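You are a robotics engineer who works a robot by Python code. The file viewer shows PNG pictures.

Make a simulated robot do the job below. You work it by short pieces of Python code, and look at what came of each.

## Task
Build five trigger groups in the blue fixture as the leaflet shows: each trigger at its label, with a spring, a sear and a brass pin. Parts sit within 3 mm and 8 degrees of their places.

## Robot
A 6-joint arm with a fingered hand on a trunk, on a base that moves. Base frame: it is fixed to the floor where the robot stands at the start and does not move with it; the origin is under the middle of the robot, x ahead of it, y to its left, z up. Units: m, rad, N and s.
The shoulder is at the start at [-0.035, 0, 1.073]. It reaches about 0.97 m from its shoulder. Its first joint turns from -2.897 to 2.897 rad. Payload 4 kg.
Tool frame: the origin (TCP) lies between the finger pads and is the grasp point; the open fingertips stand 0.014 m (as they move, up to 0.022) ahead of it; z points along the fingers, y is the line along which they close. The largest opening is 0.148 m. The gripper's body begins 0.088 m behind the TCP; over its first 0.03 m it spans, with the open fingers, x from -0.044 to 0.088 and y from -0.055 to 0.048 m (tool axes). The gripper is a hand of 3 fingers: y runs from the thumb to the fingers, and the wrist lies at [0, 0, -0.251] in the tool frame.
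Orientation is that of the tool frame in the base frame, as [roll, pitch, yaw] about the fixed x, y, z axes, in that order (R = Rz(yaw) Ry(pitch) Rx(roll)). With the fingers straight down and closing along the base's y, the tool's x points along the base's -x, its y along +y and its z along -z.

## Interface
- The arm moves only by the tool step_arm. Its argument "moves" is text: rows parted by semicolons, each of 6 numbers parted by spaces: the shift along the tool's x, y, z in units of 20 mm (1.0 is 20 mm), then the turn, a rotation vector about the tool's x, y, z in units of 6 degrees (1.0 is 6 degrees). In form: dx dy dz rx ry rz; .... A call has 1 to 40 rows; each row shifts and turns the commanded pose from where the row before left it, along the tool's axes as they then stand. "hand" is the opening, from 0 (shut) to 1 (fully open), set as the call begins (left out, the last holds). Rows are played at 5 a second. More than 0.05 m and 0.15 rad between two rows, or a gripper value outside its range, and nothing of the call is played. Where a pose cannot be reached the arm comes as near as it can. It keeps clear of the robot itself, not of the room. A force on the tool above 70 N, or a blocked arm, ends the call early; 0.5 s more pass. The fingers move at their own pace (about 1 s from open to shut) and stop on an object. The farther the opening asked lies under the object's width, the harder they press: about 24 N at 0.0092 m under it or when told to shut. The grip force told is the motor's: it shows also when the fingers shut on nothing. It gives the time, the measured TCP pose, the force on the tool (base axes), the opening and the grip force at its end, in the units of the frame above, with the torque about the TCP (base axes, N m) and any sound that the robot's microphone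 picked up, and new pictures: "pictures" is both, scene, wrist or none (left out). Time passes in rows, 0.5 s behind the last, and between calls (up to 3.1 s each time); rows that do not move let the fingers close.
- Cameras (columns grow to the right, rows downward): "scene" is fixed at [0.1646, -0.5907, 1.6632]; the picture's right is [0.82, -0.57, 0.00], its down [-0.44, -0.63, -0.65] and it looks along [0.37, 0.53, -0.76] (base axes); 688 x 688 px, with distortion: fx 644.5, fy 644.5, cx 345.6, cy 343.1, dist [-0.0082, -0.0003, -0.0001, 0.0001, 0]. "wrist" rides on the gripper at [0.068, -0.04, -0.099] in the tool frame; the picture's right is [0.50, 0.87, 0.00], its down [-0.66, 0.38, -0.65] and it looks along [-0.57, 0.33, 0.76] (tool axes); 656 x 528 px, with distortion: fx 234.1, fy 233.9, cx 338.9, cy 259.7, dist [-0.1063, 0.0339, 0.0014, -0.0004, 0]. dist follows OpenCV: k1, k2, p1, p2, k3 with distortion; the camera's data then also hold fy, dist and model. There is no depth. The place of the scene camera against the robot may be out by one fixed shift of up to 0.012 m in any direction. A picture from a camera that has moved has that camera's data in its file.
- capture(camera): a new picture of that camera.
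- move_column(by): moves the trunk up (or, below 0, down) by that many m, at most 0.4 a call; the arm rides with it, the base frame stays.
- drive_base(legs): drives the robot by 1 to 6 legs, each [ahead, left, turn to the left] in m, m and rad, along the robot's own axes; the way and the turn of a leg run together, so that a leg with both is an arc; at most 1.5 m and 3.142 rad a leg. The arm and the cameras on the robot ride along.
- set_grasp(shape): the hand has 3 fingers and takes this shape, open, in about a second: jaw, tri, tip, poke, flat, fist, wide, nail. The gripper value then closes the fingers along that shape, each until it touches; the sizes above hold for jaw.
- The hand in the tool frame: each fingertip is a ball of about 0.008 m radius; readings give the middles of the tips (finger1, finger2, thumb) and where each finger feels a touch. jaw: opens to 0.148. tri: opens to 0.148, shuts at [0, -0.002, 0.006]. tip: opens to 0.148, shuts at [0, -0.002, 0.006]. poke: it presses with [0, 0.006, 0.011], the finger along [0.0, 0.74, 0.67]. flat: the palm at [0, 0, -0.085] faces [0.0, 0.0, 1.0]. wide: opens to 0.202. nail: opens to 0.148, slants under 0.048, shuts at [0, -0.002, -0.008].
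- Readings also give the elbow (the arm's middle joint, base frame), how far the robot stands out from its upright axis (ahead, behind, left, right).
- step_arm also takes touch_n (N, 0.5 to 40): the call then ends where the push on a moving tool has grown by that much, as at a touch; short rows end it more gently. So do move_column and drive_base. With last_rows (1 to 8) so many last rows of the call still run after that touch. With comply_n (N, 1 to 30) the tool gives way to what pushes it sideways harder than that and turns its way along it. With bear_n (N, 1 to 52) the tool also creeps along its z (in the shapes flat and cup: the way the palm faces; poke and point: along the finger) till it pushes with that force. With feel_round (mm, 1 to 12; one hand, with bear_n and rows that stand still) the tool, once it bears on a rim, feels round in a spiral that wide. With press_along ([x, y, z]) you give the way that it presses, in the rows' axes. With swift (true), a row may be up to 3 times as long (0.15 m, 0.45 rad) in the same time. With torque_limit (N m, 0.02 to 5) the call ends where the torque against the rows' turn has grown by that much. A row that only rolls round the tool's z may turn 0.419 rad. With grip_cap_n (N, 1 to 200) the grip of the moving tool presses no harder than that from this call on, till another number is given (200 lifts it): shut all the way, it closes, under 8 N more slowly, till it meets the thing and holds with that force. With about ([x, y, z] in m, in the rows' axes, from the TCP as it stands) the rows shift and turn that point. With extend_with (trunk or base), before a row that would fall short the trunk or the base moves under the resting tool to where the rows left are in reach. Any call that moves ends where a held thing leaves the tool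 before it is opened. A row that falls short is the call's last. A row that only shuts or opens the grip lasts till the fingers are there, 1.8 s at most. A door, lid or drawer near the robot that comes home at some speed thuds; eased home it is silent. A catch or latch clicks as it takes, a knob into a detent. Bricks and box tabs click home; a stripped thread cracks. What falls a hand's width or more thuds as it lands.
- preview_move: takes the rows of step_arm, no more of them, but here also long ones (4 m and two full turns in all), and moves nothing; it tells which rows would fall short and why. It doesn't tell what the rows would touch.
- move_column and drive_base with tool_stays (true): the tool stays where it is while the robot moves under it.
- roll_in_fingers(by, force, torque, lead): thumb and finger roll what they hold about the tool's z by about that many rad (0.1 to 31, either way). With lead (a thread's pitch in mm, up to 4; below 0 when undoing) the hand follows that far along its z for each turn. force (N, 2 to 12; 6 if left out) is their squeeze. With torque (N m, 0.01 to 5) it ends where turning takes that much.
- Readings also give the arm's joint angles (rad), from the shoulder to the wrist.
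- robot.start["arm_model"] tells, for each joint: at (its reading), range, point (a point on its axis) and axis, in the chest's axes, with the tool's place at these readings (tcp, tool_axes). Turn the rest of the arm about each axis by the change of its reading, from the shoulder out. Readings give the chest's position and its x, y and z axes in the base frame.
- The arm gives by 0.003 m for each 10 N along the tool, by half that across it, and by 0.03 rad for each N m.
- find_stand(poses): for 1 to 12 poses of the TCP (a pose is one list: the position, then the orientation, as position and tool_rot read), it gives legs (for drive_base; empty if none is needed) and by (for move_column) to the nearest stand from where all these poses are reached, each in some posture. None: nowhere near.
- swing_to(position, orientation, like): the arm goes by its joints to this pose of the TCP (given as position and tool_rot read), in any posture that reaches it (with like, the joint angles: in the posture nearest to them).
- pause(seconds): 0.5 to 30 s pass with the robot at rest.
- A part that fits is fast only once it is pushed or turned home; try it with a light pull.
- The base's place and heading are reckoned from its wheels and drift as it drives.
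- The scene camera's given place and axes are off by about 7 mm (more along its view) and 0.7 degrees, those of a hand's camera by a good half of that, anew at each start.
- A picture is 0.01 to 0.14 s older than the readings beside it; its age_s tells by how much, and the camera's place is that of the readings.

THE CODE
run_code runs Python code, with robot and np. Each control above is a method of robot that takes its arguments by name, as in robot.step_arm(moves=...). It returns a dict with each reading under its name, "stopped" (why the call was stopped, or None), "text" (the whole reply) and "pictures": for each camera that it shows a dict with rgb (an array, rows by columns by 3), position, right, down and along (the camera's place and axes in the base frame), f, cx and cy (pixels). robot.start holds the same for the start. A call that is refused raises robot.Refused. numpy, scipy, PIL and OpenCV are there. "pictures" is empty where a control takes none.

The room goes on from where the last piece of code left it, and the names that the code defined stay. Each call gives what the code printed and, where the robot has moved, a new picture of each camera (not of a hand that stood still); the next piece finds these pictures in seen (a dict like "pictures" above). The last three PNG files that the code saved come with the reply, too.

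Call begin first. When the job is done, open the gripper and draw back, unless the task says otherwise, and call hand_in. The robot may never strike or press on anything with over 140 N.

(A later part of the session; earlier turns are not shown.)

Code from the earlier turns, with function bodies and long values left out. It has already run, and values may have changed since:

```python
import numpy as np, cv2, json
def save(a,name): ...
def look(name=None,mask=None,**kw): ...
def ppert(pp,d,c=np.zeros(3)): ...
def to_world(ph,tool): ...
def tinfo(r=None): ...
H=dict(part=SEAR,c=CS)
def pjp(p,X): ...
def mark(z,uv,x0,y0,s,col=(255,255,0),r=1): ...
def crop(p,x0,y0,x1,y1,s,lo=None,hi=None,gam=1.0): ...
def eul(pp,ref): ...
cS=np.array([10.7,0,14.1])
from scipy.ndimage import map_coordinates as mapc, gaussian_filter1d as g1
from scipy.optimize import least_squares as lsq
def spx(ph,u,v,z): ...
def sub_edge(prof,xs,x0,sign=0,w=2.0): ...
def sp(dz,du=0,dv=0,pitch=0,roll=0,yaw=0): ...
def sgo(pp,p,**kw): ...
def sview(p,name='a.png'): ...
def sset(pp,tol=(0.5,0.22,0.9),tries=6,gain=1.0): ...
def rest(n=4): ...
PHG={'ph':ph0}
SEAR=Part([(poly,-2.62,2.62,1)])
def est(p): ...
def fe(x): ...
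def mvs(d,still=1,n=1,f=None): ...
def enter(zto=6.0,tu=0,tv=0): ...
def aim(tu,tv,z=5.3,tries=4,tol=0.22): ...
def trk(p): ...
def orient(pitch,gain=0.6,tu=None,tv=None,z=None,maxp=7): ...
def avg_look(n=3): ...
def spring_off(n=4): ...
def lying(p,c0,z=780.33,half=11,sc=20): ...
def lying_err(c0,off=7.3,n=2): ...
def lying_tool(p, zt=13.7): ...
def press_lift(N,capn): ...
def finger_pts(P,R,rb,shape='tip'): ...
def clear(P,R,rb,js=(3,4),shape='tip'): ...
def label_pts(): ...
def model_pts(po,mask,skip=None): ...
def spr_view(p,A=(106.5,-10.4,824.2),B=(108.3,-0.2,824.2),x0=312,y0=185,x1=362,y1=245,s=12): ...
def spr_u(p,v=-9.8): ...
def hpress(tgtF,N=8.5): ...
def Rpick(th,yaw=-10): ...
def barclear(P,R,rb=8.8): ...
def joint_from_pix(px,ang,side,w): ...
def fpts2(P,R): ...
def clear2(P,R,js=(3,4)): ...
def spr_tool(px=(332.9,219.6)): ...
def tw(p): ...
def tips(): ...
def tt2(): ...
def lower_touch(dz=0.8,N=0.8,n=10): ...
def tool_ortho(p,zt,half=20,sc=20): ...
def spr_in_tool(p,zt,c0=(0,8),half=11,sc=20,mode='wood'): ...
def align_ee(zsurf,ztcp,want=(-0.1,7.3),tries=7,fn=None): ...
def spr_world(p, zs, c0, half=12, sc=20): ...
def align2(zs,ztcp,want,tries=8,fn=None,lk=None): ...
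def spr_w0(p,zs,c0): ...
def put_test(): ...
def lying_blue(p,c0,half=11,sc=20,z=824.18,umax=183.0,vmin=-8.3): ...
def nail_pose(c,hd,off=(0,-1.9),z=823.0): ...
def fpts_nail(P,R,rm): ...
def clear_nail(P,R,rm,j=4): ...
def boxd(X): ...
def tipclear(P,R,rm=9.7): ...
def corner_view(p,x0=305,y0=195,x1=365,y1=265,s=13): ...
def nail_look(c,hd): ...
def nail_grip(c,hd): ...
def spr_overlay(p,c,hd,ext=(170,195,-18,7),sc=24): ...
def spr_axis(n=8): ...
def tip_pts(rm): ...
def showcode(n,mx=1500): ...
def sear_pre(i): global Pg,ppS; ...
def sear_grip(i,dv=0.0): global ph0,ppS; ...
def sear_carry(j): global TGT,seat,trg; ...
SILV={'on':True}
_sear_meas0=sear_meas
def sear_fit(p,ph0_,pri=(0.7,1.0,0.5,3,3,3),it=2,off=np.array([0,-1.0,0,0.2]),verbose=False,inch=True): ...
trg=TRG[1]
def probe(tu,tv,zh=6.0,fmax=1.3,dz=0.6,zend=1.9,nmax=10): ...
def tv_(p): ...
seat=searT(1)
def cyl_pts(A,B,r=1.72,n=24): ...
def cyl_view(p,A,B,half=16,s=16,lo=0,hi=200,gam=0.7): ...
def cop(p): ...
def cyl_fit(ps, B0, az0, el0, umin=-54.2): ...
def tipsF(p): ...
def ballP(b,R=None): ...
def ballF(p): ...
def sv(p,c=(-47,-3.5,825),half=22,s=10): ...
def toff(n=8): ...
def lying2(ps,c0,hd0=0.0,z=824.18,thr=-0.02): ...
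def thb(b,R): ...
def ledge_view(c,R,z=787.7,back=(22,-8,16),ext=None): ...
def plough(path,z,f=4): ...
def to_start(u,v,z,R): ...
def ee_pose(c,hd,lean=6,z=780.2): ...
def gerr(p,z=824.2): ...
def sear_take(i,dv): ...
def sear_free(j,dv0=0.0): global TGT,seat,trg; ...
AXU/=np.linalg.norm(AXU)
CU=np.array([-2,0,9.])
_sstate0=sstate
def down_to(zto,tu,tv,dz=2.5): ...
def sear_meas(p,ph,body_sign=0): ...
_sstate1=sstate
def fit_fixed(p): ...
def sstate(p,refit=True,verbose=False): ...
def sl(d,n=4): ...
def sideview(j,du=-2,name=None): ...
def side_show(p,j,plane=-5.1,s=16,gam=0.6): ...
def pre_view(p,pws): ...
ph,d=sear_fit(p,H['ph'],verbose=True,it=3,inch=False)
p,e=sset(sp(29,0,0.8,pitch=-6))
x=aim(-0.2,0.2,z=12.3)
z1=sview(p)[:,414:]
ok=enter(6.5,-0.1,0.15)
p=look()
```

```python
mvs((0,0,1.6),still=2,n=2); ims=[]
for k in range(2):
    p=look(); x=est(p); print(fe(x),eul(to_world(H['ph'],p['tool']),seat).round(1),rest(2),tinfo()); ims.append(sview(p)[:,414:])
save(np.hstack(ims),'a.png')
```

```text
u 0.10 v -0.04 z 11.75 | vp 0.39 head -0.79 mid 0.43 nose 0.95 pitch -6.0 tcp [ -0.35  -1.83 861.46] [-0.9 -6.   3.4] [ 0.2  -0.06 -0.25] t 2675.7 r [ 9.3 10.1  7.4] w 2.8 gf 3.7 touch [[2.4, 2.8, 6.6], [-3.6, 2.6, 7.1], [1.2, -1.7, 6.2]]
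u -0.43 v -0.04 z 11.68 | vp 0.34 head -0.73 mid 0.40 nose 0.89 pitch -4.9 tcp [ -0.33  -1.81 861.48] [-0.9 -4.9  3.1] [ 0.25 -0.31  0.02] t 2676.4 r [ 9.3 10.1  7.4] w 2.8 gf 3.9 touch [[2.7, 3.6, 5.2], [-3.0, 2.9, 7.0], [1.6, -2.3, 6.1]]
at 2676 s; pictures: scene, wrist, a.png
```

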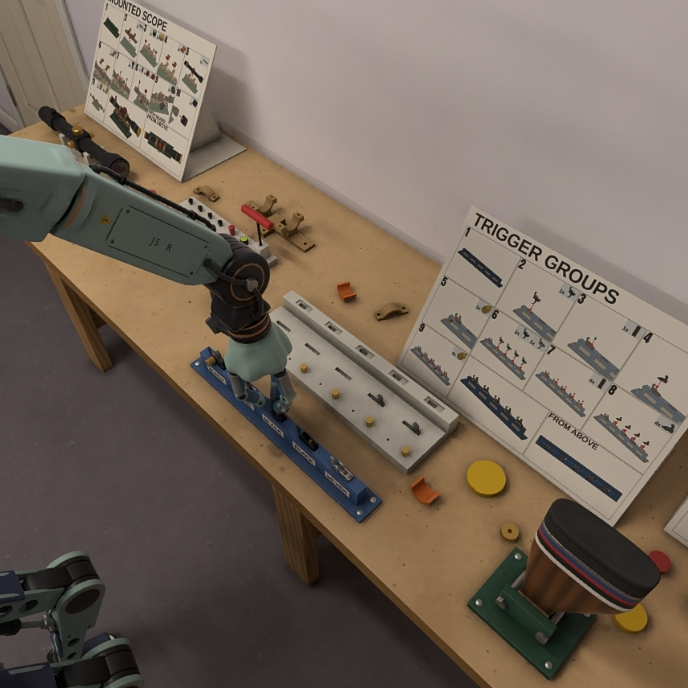

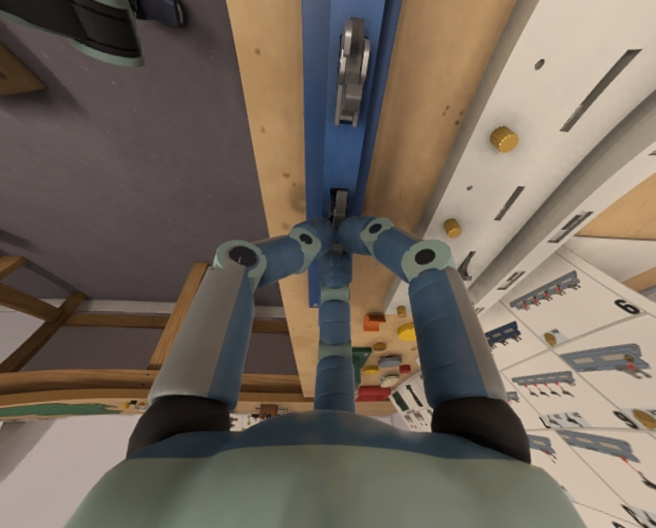

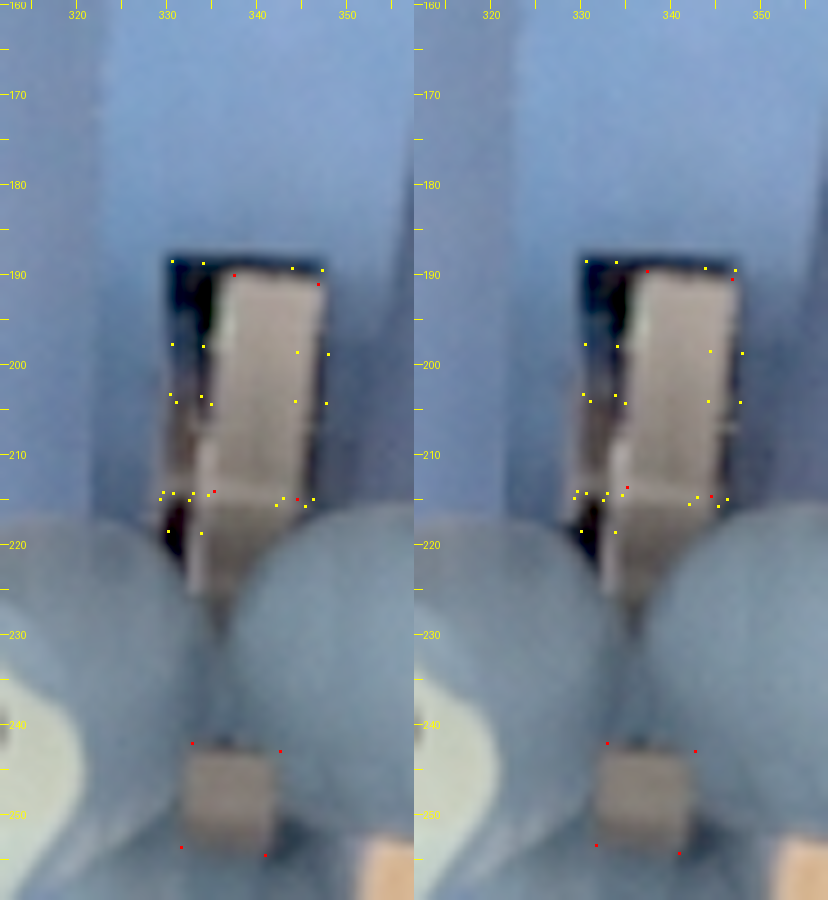

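```python
print(AXU,CU)
p=avg_look(4); x=est(p)
def vang(ph):
    cam=ph[0].T@(ST_cam(p)-ph[1])*1000; return np.degrees(np.arctan2(-2.62-cam[1],np.hypot(cam[0],cam[2]-4)))
def ST_cam(p): return p['tool'][1].T@(p['pose'][0]-p['tool'][0]) if len(p['pose'][0].shape)==1 else p['tool'][1].T@(p['pose'][1]-p['tool'][0])
print(ST_cam(p))
poly=SEAR.ex[0][0]
def wire(p,ph,x0=325,y0=182,x1=355,y1=258,s=12):
    z=crop(p,x0,y0,x1,y1,s,lo=5,hi=150,gam=0.55); pw=to_world(ph,p['tool'])
    for v,col in [(-2.62,(255,0,0)),(2.62,(0,255,0))]:
        pts=np.array([pw[0]@np.array([u,v,zz])/1000+pw[1] for u,zz in poly]); z=mark(z,pjp(p,pts),x0,y0,s,col=col,r=2)
    return z
ims=[crop(p,325,182,355,258,12,lo=5,hi=150,gam=0.55)]
for tw_ in [-8,-4,0,4,8]:
    ph=ppert(H['ph'],np.r_[0,0,0,AXU*tw_],CU); print(tw_,round(vang(ph),1),eul(to_world(ph,p['tool']),seat).round(1))
    if tw_ in (-8,0,8): ims.append(wire(p,ph))
save(np.hstack(ims),'a.png')
```

```text
[0.6743 0.     0.7385] [-2.  0.  9.]
[ 0.071 -0.038 -0.099]
-8 8.6 [-7.  -4.9 -1.7]
-4 4.8 [-4.1 -4.9  0.8]
0 1.0 [-1.1 -5.   3.2]
4 -2.7 [ 1.8 -5.2  5.6]
8 -6.5 [ 4.8 -5.6  8.1]
at 2676 s; pictures: a.png
```

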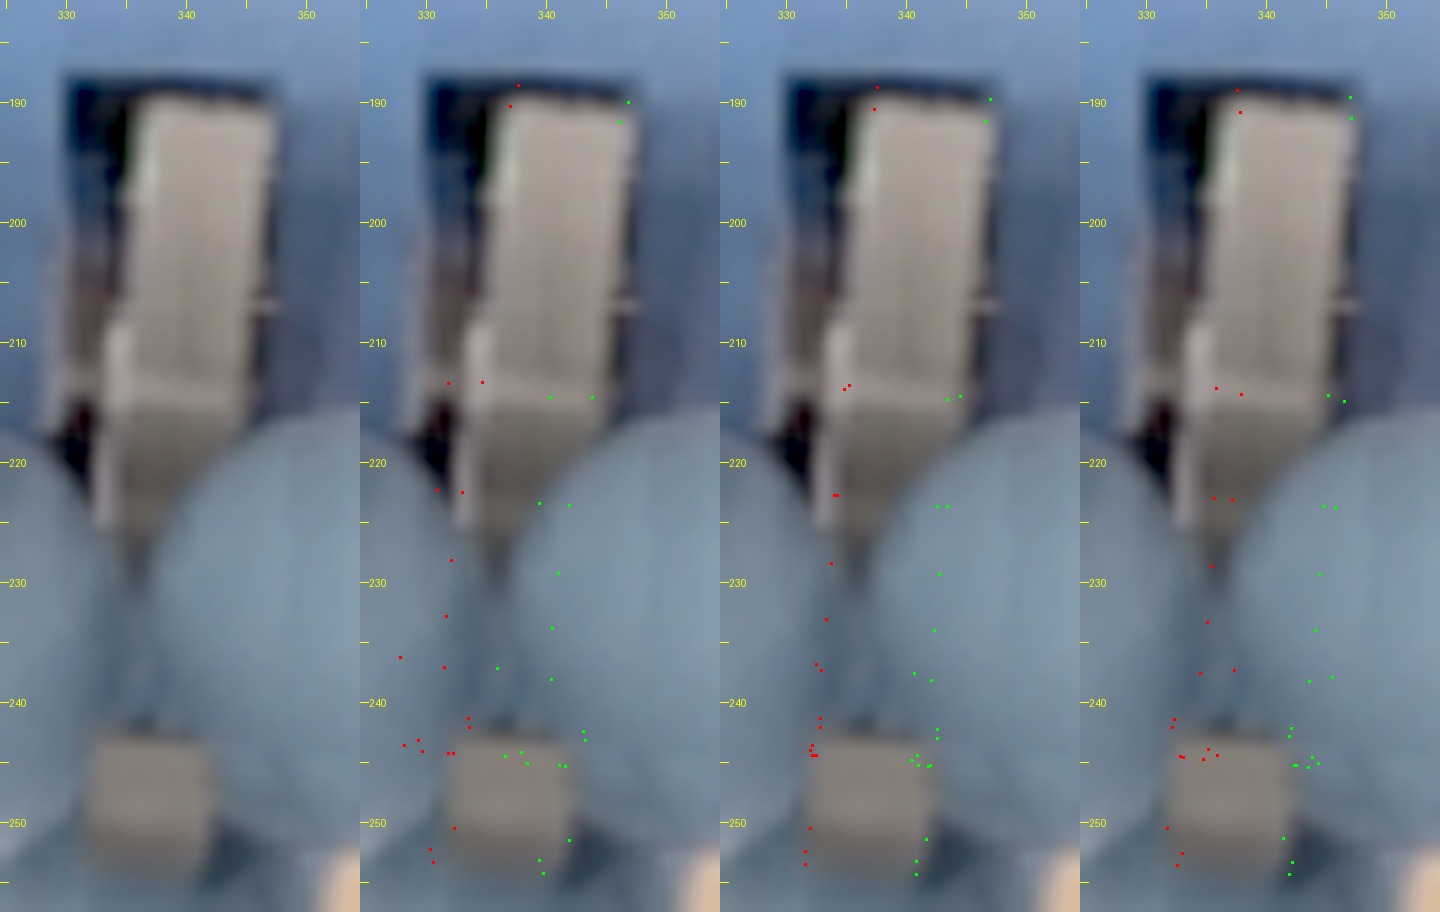

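```python
S,Rw=sear_meas(p,H['ph']); print(S.round(2)); print(Rw.round(2))
```

```text
[[-12.6   -2.62  -2.3  336.02  34.65]
 [-12.6    2.62  -2.3  347.57  31.39]
 [-10.    -2.62  -0.5  335.45  25.4 ]
 [-10.     2.62  -0.5  347.22  30.75]
 [ -7.4   -2.62   1.3  335.02  17.97]
 [ -7.4    2.62   1.3  347.03  24.97]
 [ -4.8   -2.62   3.1  333.43  24.78]
 [ -4.8    2.62   3.1  346.16  22.67]
 [ -2.    -2.62   4.4  332.89  18.51]
 [ -2.     2.62   4.4  345.5   14.6 ]
 [  6.3   -2.62  20.9  331.82  20.05]
 [  6.3    2.62  20.9  342.58  18.58]
 [ 10.3   -2.62  20.9  330.99  15.06]
 [ 10.3    2.62  20.9  342.14  15.56]]
[[-14.2    0.    -3.4  187.76  25.03]
 [ -3.3    0.     4.15 215.58  10.07]
 [  4.2    0.    19.8  242.44  15.31]
 [ 13.1    0.    19.3  254.16  10.34]]
at 2676 s; pictures: none, as the robot has not moved
```

```python
def meas_q(p,ph):
    S,Rw=_sear_meas0(p,ph)
    im=p['rgb'][150:290,300:370].astype(float); q=im[...,0]-0.5*im[...,2]
    xs=np.arange(20,58,0.2); ys=np.arange(20,120,0.2)
    for k,(u,z) in enumerate([(-12.6,-2.3),(-10,-0.5),(-7.4,1.3),(-4.8,3.1),(-2.0,4.4)]):
        c=spx(ph,u,0,z); pr=np.mean([mapc(q,[np.full_like(xs,y),xs],order=3) for y in c[1]-150+np.arange(-1.5,1.6)],0)
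        for j,v in enumerate((-2.62,2.62)):
            e=spx(ph,u,v,z); x,g=sub_edge(pr,xs,e[0]-300,sign=-np.sign(v),w=3.0); S[2*k+j]=(u,v,z,x+300,g)
    c=spx(ph,-14.2,0,-3.4); pr=np.mean([mapc(q,[ys,np.full_like(ys,x)],order=3) for x in c[0]-300+np.arange(-2,2.1)],0)
    y,g=sub_edge(pr,ys,c[1]-150,sign=1,w=3.0); Rw[0,3:]=(y+150,g)
    return S,Rw
def fit_yaw(p,sr=0.8,verbose=False):
    base=PHG['ph']; ph=H['ph']
    for it in range(3):
        S,Rw=meas_q(p,ph); off=np.array([0,-1.0,0,0.2]); idx=[0,1,3,5,7,10,11,12,13]; T=S[idx]; w=np.clip(T[:,4]/6,0,1); w[0]*=0.4
        if SILV.get('silver'): w[2:5]=0; w[0]=w[1]
        def res(d):
            q=ppert(base,d,cS)
            a=np.array([spx(q,*s[:3])[0]-s[3] for s in T])+np.sign(T[:,1])*0.6; b=np.array([spx(q,*s[:3])[1]-s[3] for s in Rw])-off
            return np.r_[a/0.25*w,b/0.4*np.clip(Rw[:,4]/4,0,1),d[0]/0.6,d[1]/1.5,(d[2]-SILV.get('dz',0))/0.3,d[3]/sr,d[4]/2.5,d[5]/6]
        s=lsq(res,np.zeros(6),loss='soft_l1'); d=s.x; ph=ppert(base,d,cS)
    if verbose: print('res',(s.fun[:9]*0.25).round(2),(s.fun[9:13]*0.4).round(2),'d',d.round(2))
    H['ph']=ph; SILV['d']=d
def sstate(p,refit=True,verbose=False):
    if refit and SILV['on']==2: fit_fixed(p); return _sstate0(p,False)
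    if refit and SILV['on']==3: fit_yaw(p); return _sstate0(p,False)
    return _sstate1(p,refit,verbose)
SILV['on']=3; SILV['silver']=False
for sr in (0.4,0.8,2):
    fit_yaw(p,sr,True); print(eul(to_world(H['ph'],p['tool']),seat).round(1),round(vang(H['ph']),1))
fit_yaw(p); x=est(p); print(fe(x))
save(np.hstack([crop(p,325,182,355,258,12,lo=5,hi=150,gam=0.55),wire(p,H['ph'])]),'a.png')
```

```text
res [ 0.17 -0.08  0.1  -0.15 -0.07  0.17  0.27  0.02 -0.46] [ 0.17 -0.2   0.16 -0.25] d [ 0.13 -0.51  0.09  0.19  0.76 -3.99]
[-4.2 -5.3  0.7] 4.9
res [ 0.15 -0.1   0.09 -0.13 -0.03  0.11  0.23  0.04 -0.42] [ 0.19 -0.18  0.17 -0.35] d [ 0.14 -0.42  0.1   0.79  0.69 -3.31]
[-3.5 -5.4  1.2] 4.1
res [ 0.12 -0.15  0.09 -0.08  0.06 -0.01  0.15  0.11 -0.32] [ 0.21 -0.17  0.13 -0.33] d [ 0.15 -0.22  0.1   2.    0.53 -1.89]
[-2.1 -5.5  2.3] 2.3
u -0.16 v -0.42 z 11.72 | vp -0.78 head -0.84 mid 0.24 nose 0.83 pitch -5.4 tcp [ -0.34  -1.81 861.48]
at 2676 s; pictures: a.png
```

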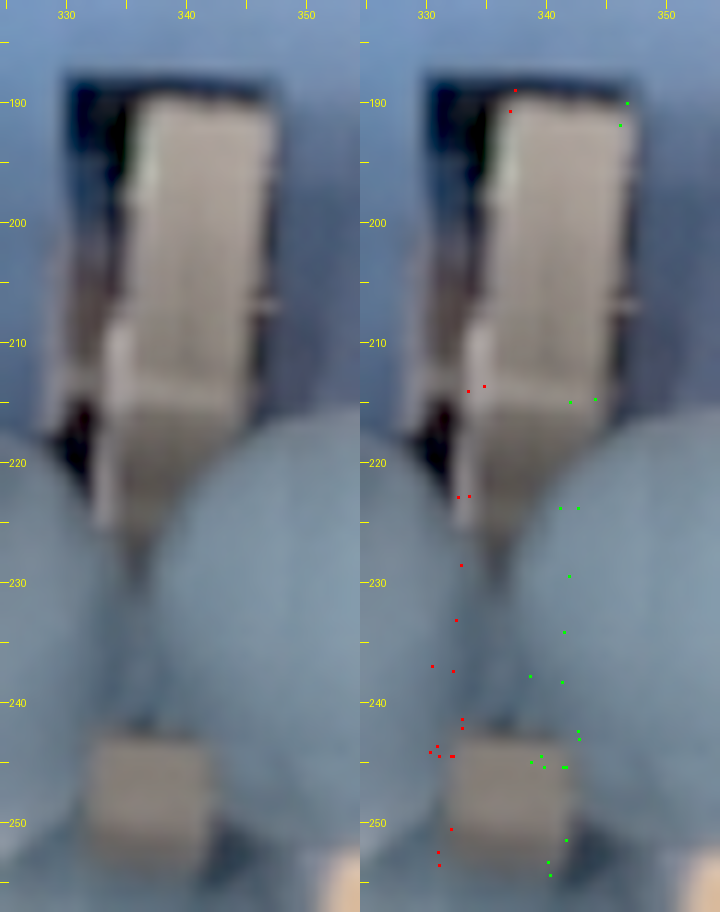

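```python
fit_yaw.__defaults__=(0.5,False)
ims=[]
for k in range(2):
    p,x=orient(-6,gain=0.7 if k else 0.6,tu=-0.1,tv=0.15,z=12.0); ims.append(wire(p,H['ph'])); print(SILV['d'].round(2),round(vang(H['ph']),1))
save(np.hstack(ims),'a.png')
```

```text
orient u 0.75 v -0.38 z 12.81 | vp -0.02 head -0.25 mid -0.74 nose -1.04 pitch -7.2 tcp [ -0.02  -1.2  862.47] [ 2.3 -7.2 -0.1] [ 0.05 -1.53]
[ 0.25 -0.33  0.07  0.18 -0.75  0.57] 2.1
orient u -0.43 v 0.29 z 11.79 | vp 0.29 head 0.24 mid 0.35 nose 0.40 pitch -6.3 tcp [ -0.82  -0.73 861.62] [-0.2 -6.3  0.2] [0.  0.7]
[ 0.2  -0.37  0.    0.29 -0.82 -0.78] 2.8
at 2679 s; pictures: scene, wrist, a.png
```

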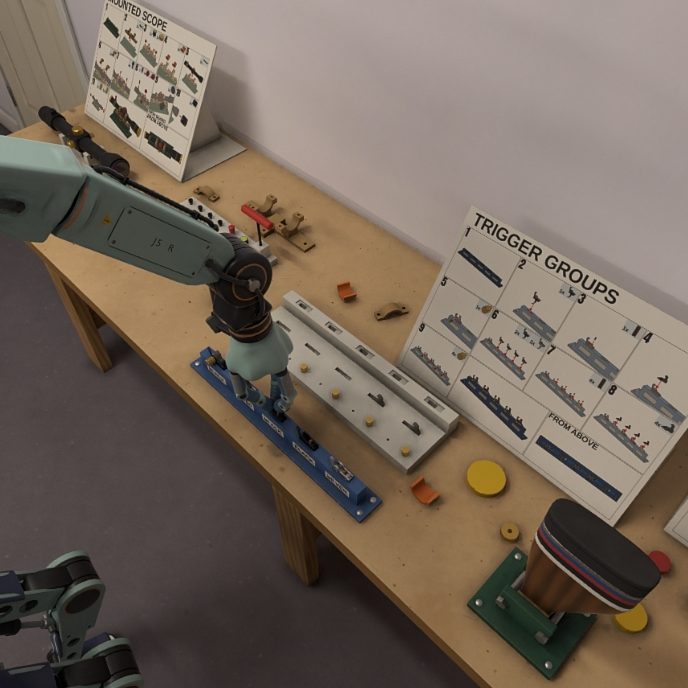

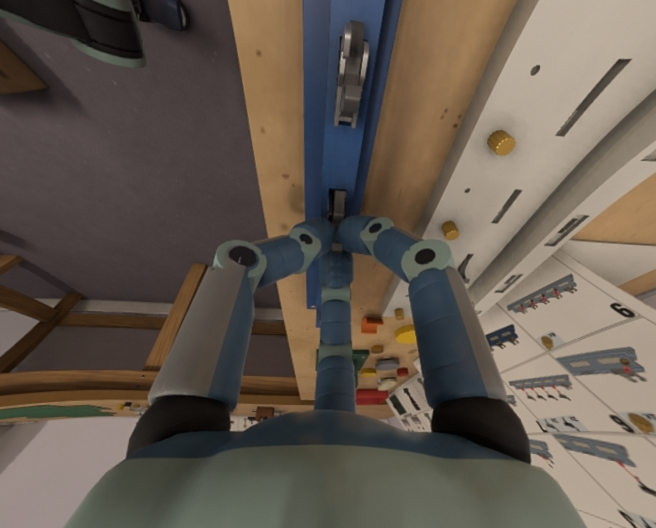

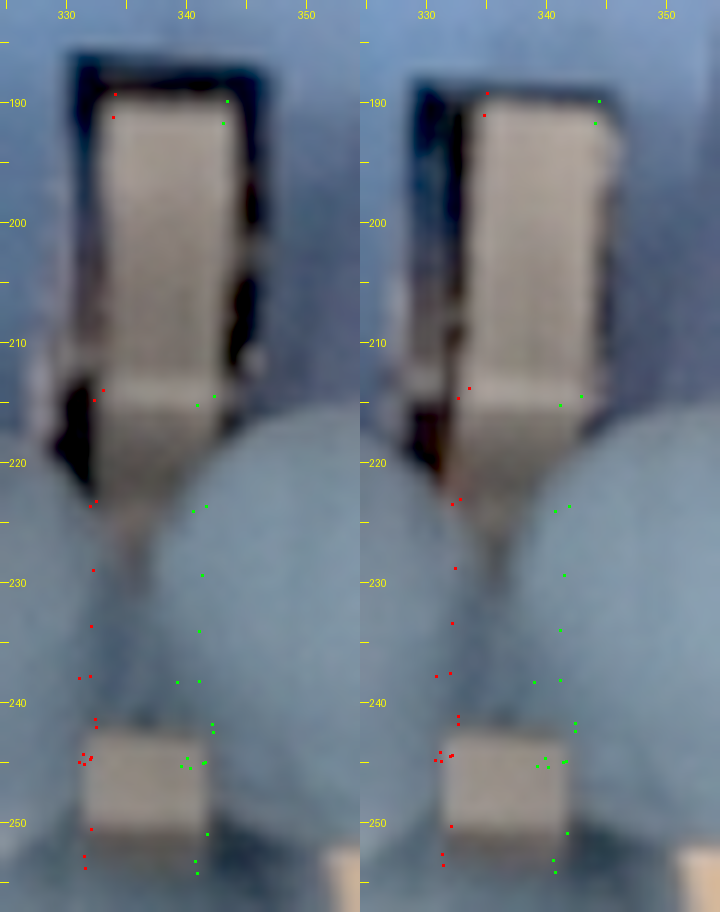

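```python
z1=sview(p)[:,414:]
ok=enter(6.5,-0.1,0.1)
p=look(); x=est(p); print(ok,tinfo(),SILV['d'].round(2),np.round(trk(p),2)); save(np.hstack([z1,sview(p)]),'a.png')
```

```text
enter False u -0.68 v 0.28 z 10.48 | vp -0.37 head -0.13 mid 1.13 nose 1.86 pitch -2.1 tcp [ -0.25  -1.27 860.38]
False t 2680.2 r [ 9.4 10.1  7.4] w 2.0 gf 3.3 touch [[3.1, 3.1, 5.7], [-3.8, 1.4, 5.0], [1.4, -1.7, 7.0]] [ 0.5  -0.46  0.18  0.32  3.62 -5.83] [-2.5   0.22]
at 2680 s; pictures: scene, wrist, a.png
```

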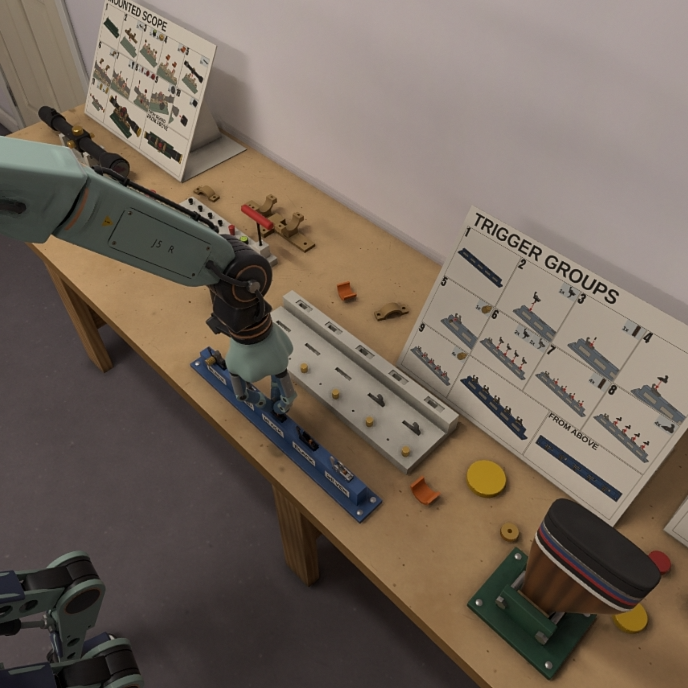

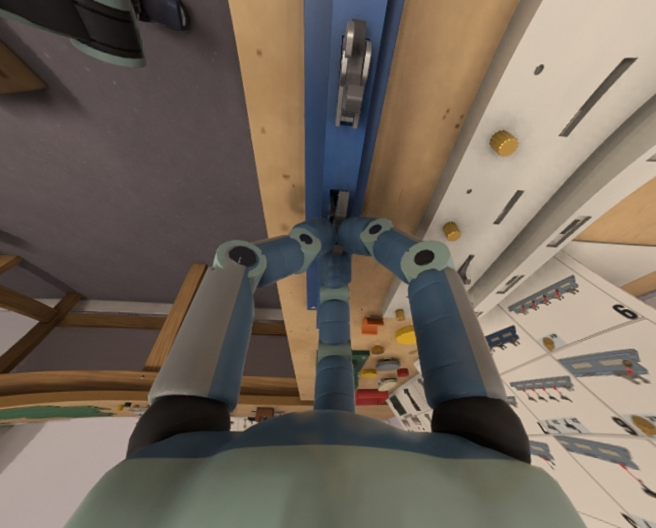

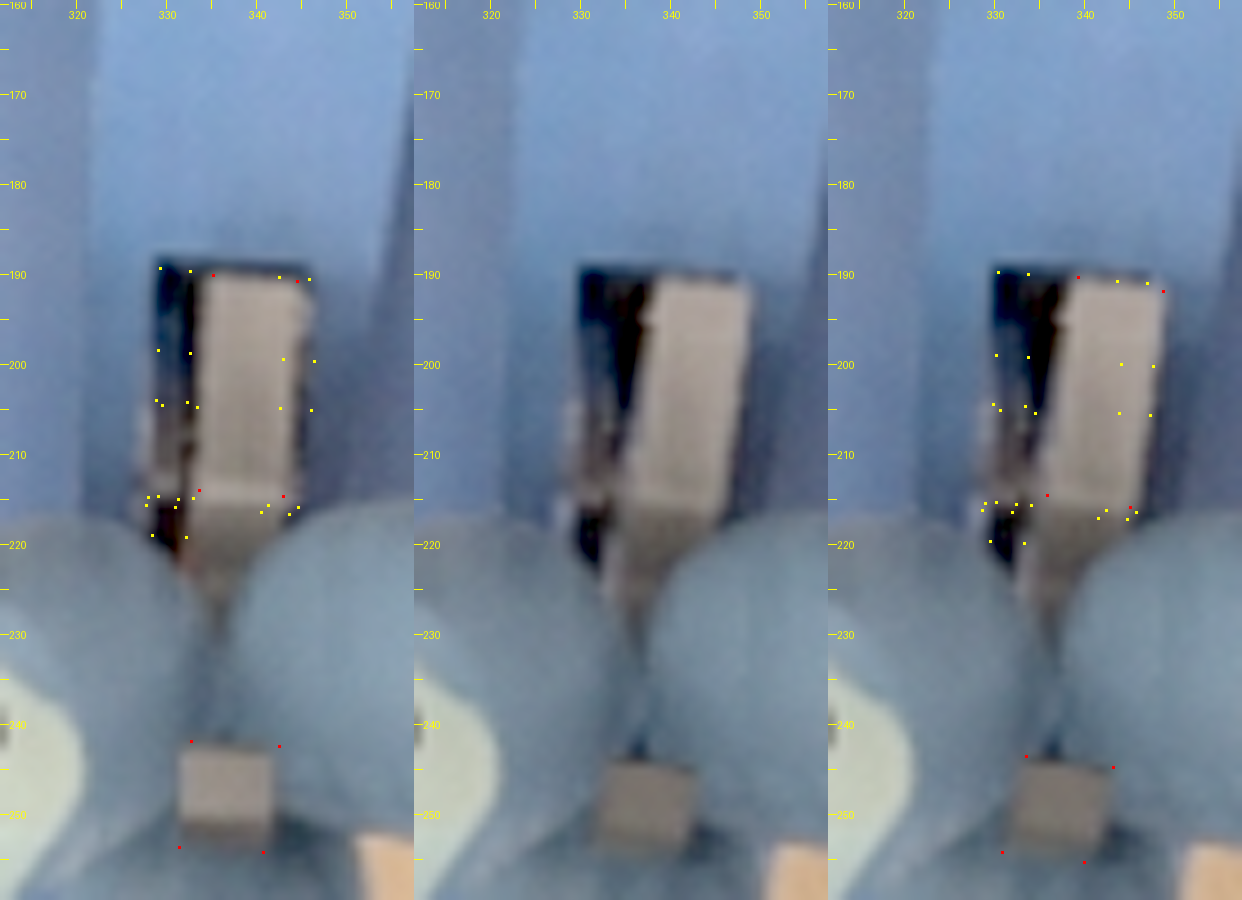

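```python
mvs((0,0.3,2.6),still=2,n=2); p=avg_look(4); x=est(p); print(fe(x),eul(to_world(H['ph'],p['tool']),seat).round(1),rest(2),SILV['d'].round(2))
def twire(p,x0=322,y0=182,x1=352,y1=226,s=20,tp=None):
    tp=tp or trg
    z=crop(p,x0,y0,x1,y1,s,lo=0,hi=110,gam=0.5); pw=to_world(H['ph'],p['tool'])
    pts=np.array([tp[0]@np.array([u,v,zz])/1000+tp[1] for u,zz in [(-13.2,0),(-13.1,9.5),(-11,12),(-7,12),(-2.9,12),(1,8)] for v in (-5.1,-3.05,3.05,5.1)])
    z2=mark(z,pjp(p,pts),x0,y0,s,r=2)
    pts=np.array([tp[0]@np.array([u,v,zz])/1000+tp[1] for u,zz in [(-18.8,23.2),(-17.2,25.5),(-15.6,27.7),(-13,26.2),(-10.1,24.6)] for v in (-5.1,-3.05)])
    z2=mark(z2,pjp(p,pts),x0,y0,s,r=2,col=(0,255,255))
    pts=np.array([pw[0]@np.array([u,v,zz])/1000+pw[1] for u,zz in [(-14.2,-3.4),(-3.3,4.15),(-4.4,-5.3),(3.2,-5.3)] for v in (-2.62,2.62)])
    z2=mark(z2,pjp(p,pts),x0,y0,s,r=2,col=(255,0,0))
    return np.hstack([z,z2])
save(twire(p),'a.png')
```

```text
u 0.07 v 0.41 z 11.62 | vp -0.00 head 0.18 mid 0.92 nose 1.36 pitch -4.7 tcp [  0.12  -0.96 861.46] [-3.  -4.7  0.4] [-0.21 -0.21  0.06] [ 0.2  -0.31  0.09  0.24  0.79 -3.54]
at 2682 s; pictures: scene, wrist, a.png
```

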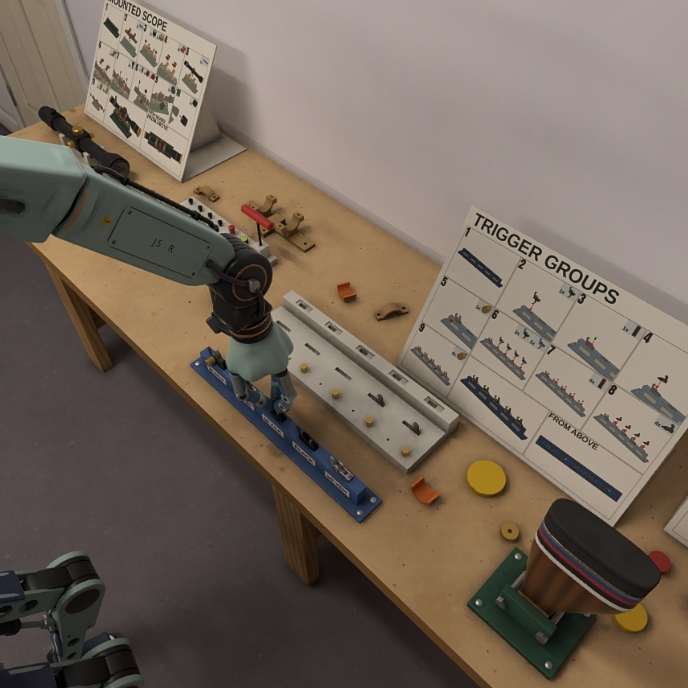

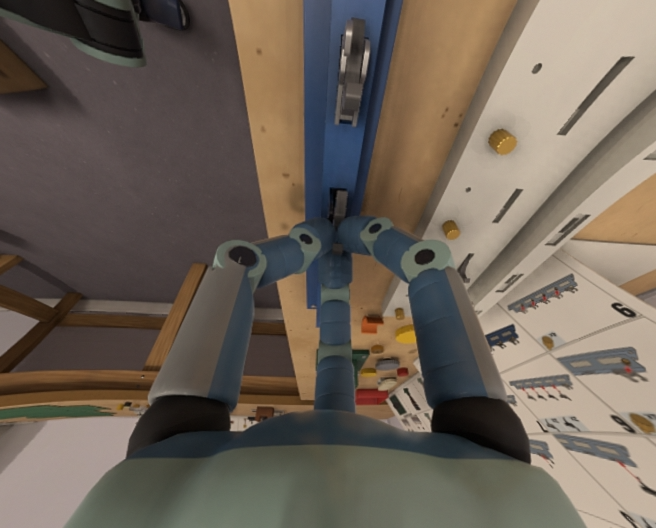

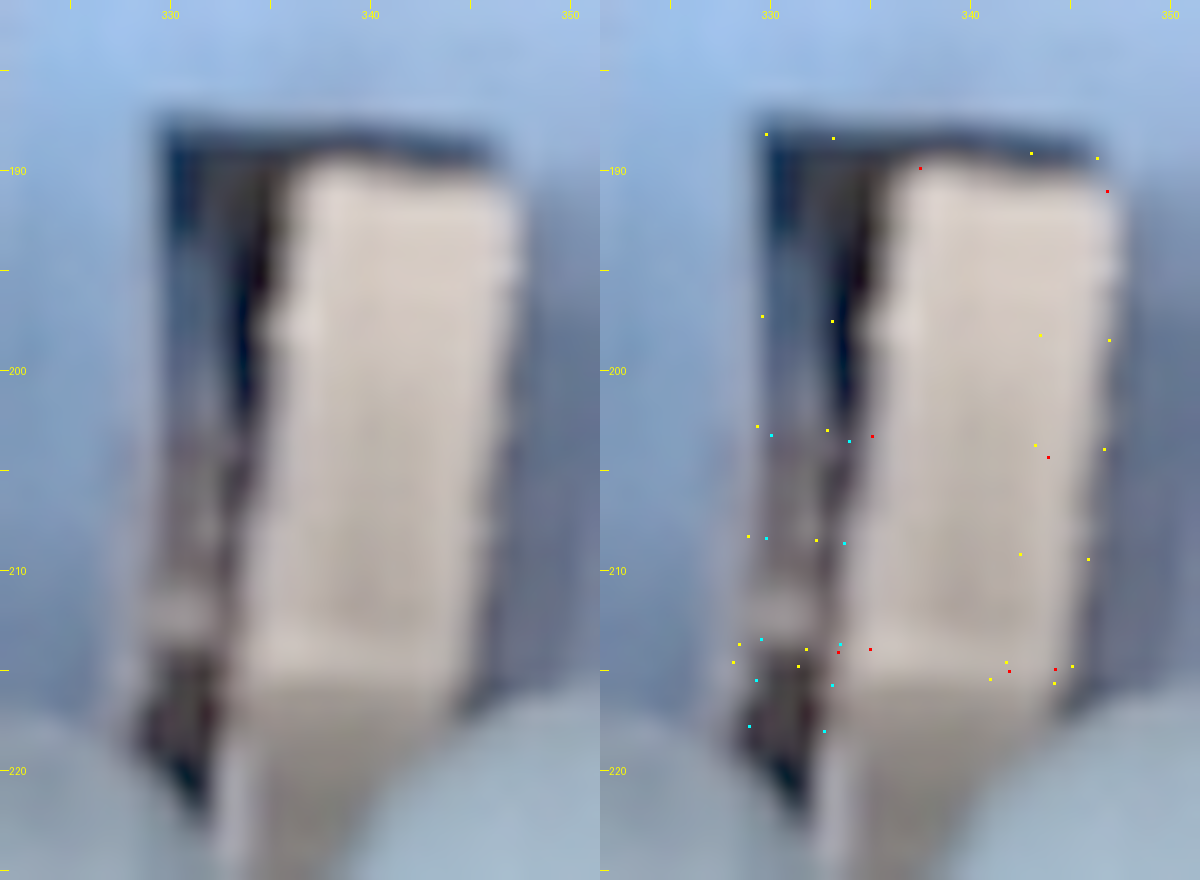

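```python
mvs((0,0,1.8),still=2,n=2); p=avg_look(4); x=est(p); print(fe(x),eul(to_world(H['ph'],p['tool']),seat).round(1),rest(2),SILV['d'].round(2))
save(twire(p),'a.png')
```

```text
u -0.18 v 0.34 z 14.35 | vp -0.06 head 0.11 mid 0.83 nose 1.25 pitch -4.8 tcp [ -0.18  -1.02 864.17] [-2.9 -4.8  0.4] [ 0.43  0.14 -0.09] [ 0.22 -0.31  0.1   0.32  0.7  -3.38]
at 2683 s; pictures: scene, wrist, a.png
```

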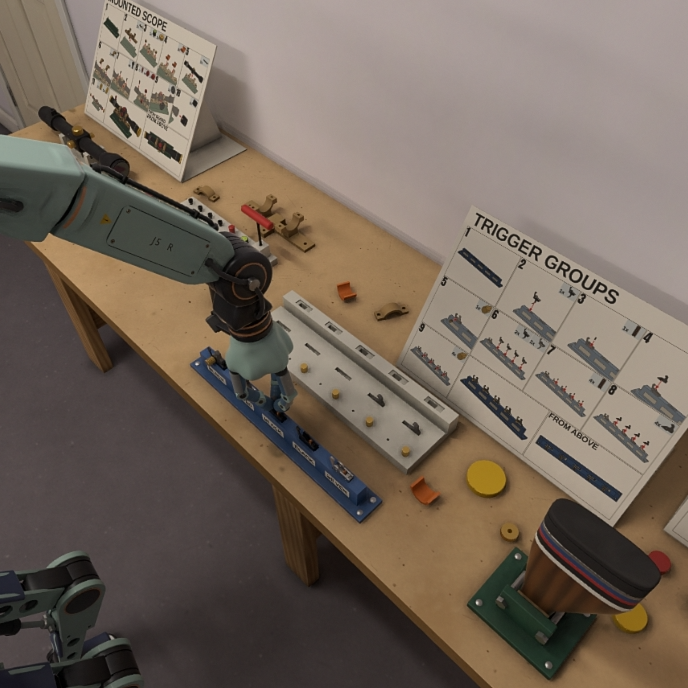

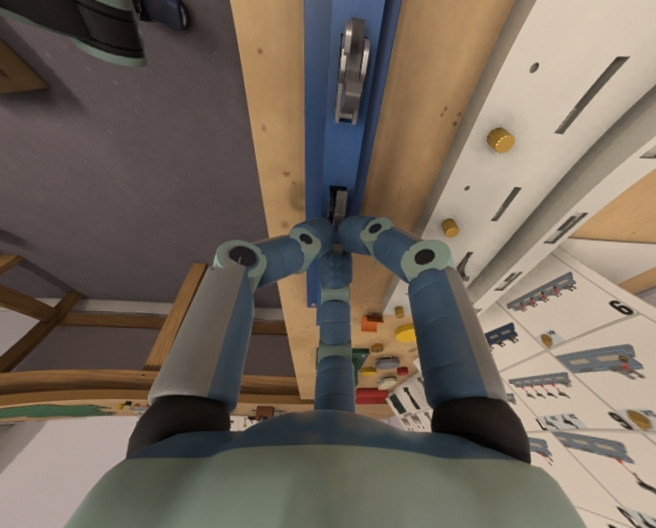

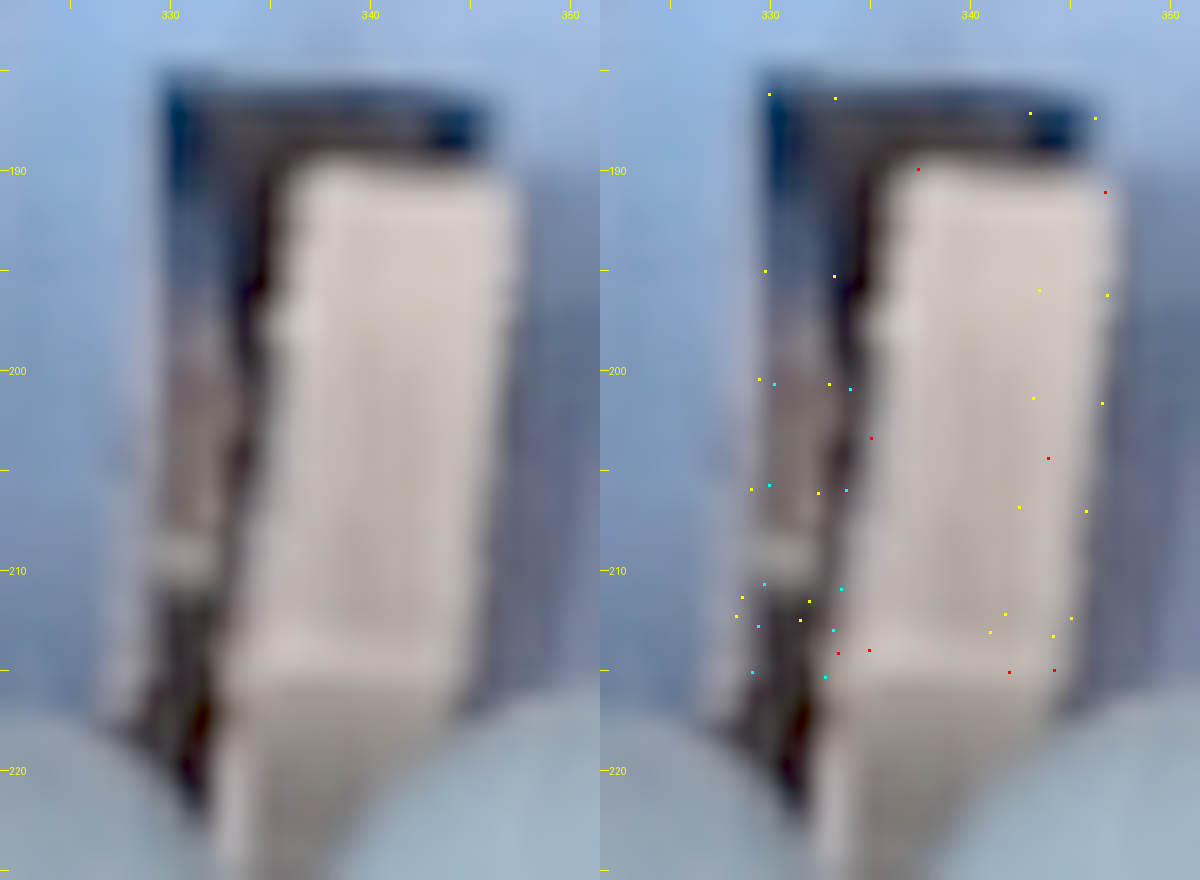

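```python
ims=[]
p,x=orient(-5,gain=0.7,tu=-0.1,tv=-0.1,z=14.0); print(SILV['d'].round(2))
p,x=orient(-5,gain=0.6,tu=-0.1,tv=-0.3,z=13.5); print(SILV['d'].round(2))
p=avg_look(3); x=est(p); print(fe(x))
save(twire(p),'a.png')
```

```text
orient u -0.94 v 0.78 z 14.28 | vp 0.70 head 0.76 mid 0.86 nose 0.92 pitch -4.6 tcp [ -0.89  -0.35 864.1 ] [-0.5 -4.6 -0. ] [1.41 0.22]
[ 0.21 -0.27  0.11  0.35  1.21 -3.09]
orient u 0.24 v 0.04 z 14.16 | vp -0.03 head -0.02 mid 0.13 nose 0.22 pitch -5.4 tcp [  0.09  -1.17 863.95] [-0.6 -5.4  0.1] [0.36 0.46]
[ 0.19 -0.23  0.09  0.39  0.45 -3.12]
u 0.15 v 0.06 z 14.12 | vp 0.00 head 0.01 mid 0.14 nose 0.21 pitch -5.0 tcp [  0.09  -1.16 863.96]
at 2685 s; pictures: scene, wrist, a.png
```

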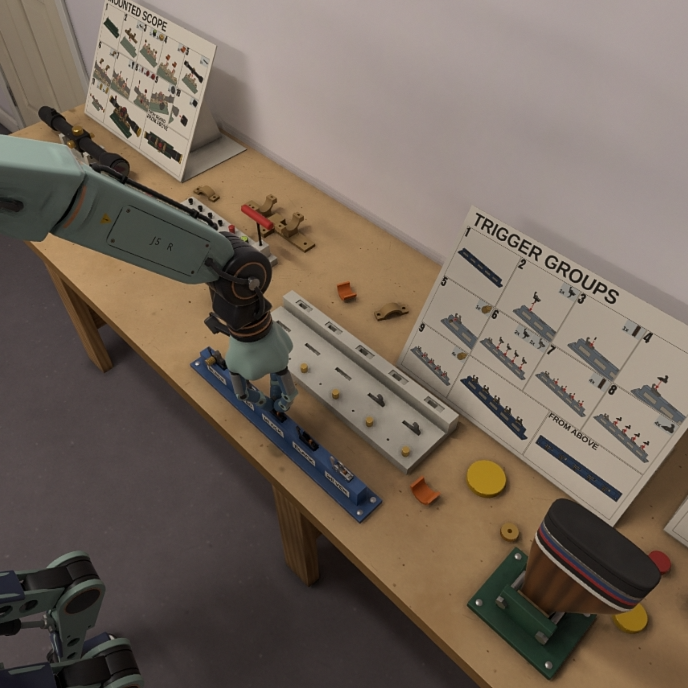

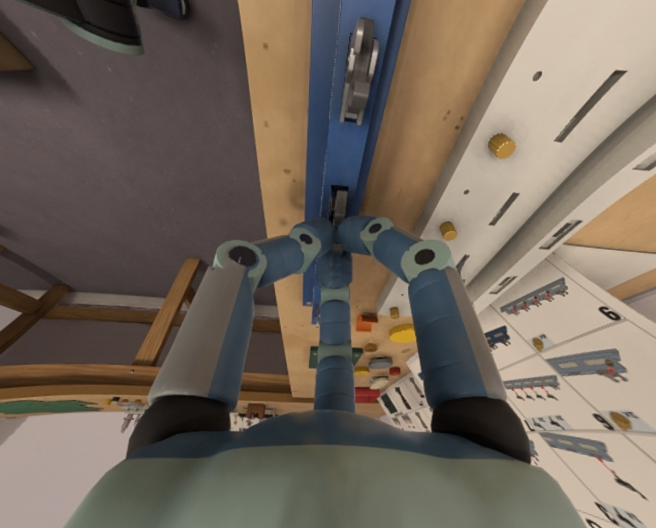

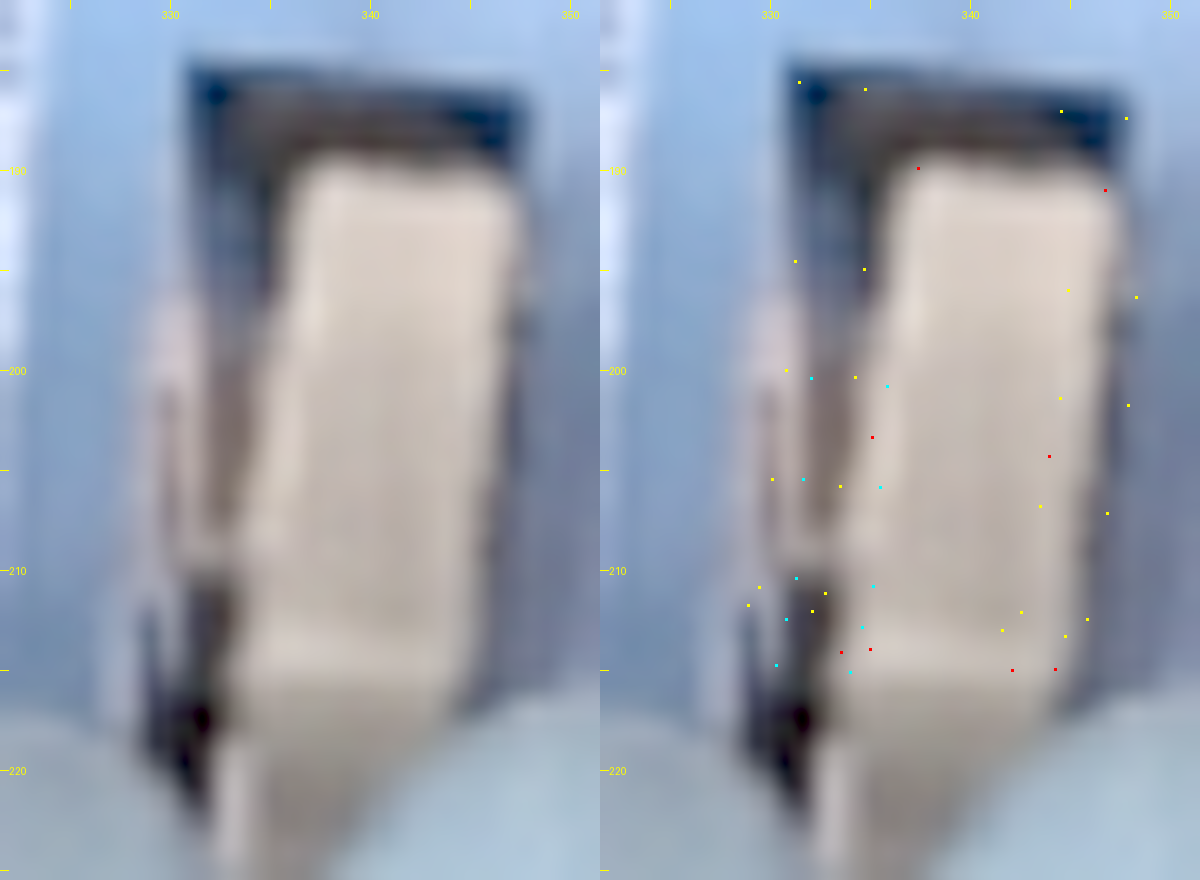

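```python
def creep(zto,tu,tv,dz=0.9,fmax=0.7,nmax=12,key='vm'):
    p=look(); x=est(p); f0=rest(4); p0=SILV['d'][4] if SILV['on']==3 else 0
    for k in range(nmax):
        d=(np.clip(tu-x['u'],-0.8,0.8)*0.4,np.clip(tv-x[key],-0.6,0.6)*0.5,-dz)
        ok=mvs(d,still=0,n=1,f=3.0); f=rest(3)-f0*0.5; p=look(); x=est(p)
        print(ok,'u %.2f z %.2f vp %.2f vm %.2f vn %.2f vh %.2f pitch %.1f tcp %s'%(x['u'],x['z'],x['vp'],x['vm'],x['vn'],x['vh'],x['pitch'],x['tcp'].round(2)),f.round(1),SILV['d'][-2:].round(1))
        if x['z']<zto: return True,p
        if not ok or f[2]>fmax or (SILV['on']==3 and SILV['d'][4]-p0>2.0): return False,p
    return False,p
ok,p=creep(8.0,-0.1,-0.35); print(ok); save(twire(p),'a.png')
```

```text
True u 0.20 z 14.16 vp -0.12 vm 0.09 vn 0.20 vh -0.10 pitch -5.3 tcp [  0.07  -1.19 863.94] [-0.1 -0.2  0.1] [ 0.5 -3.3]
True u 0.02 z 12.39 vp -1.34 vm -0.92 vn -0.75 vh -1.20 pitch -5.3 tcp [  0.08  -2.5  862.27] [ 0.3  0.1 -0.2] [ 0.5 -3.9]
True u -0.29 z 11.53 vp -0.65 vm -0.34 vn -0.23 vh -0.52 pitch -5.8 tcp [ -0.43  -1.75 861.44] [ 0.1 -0.   0.1] [-0.  -3.5]
True u 0.76 z 10.31 vp -0.53 vm -0.34 vn -0.26 vh -0.48 pitch -5.6 tcp [  0.74  -1.8  860.21] [0.  0.1 0.2] [ 0.3 -3.2]
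True u 1.07 z 9.08 vp -1.20 vm -0.62 vn -0.38 vh -1.00 pitch -6.5 tcp [  0.64  -2.14 858.87] [ 0.2  0.3 -0.2] [-0.7 -4.5]
True u 0.09 z 7.94 vp -0.20 vm 0.03 vn 0.12 vh -0.12 pitch -5.9 tcp [ -0.2   -1.47 857.8 ] [ 0.3 -0.1 -0. ] [-0.1 -3.3]
True
at 2695 s; pictures: scene, wrist, a.png
```

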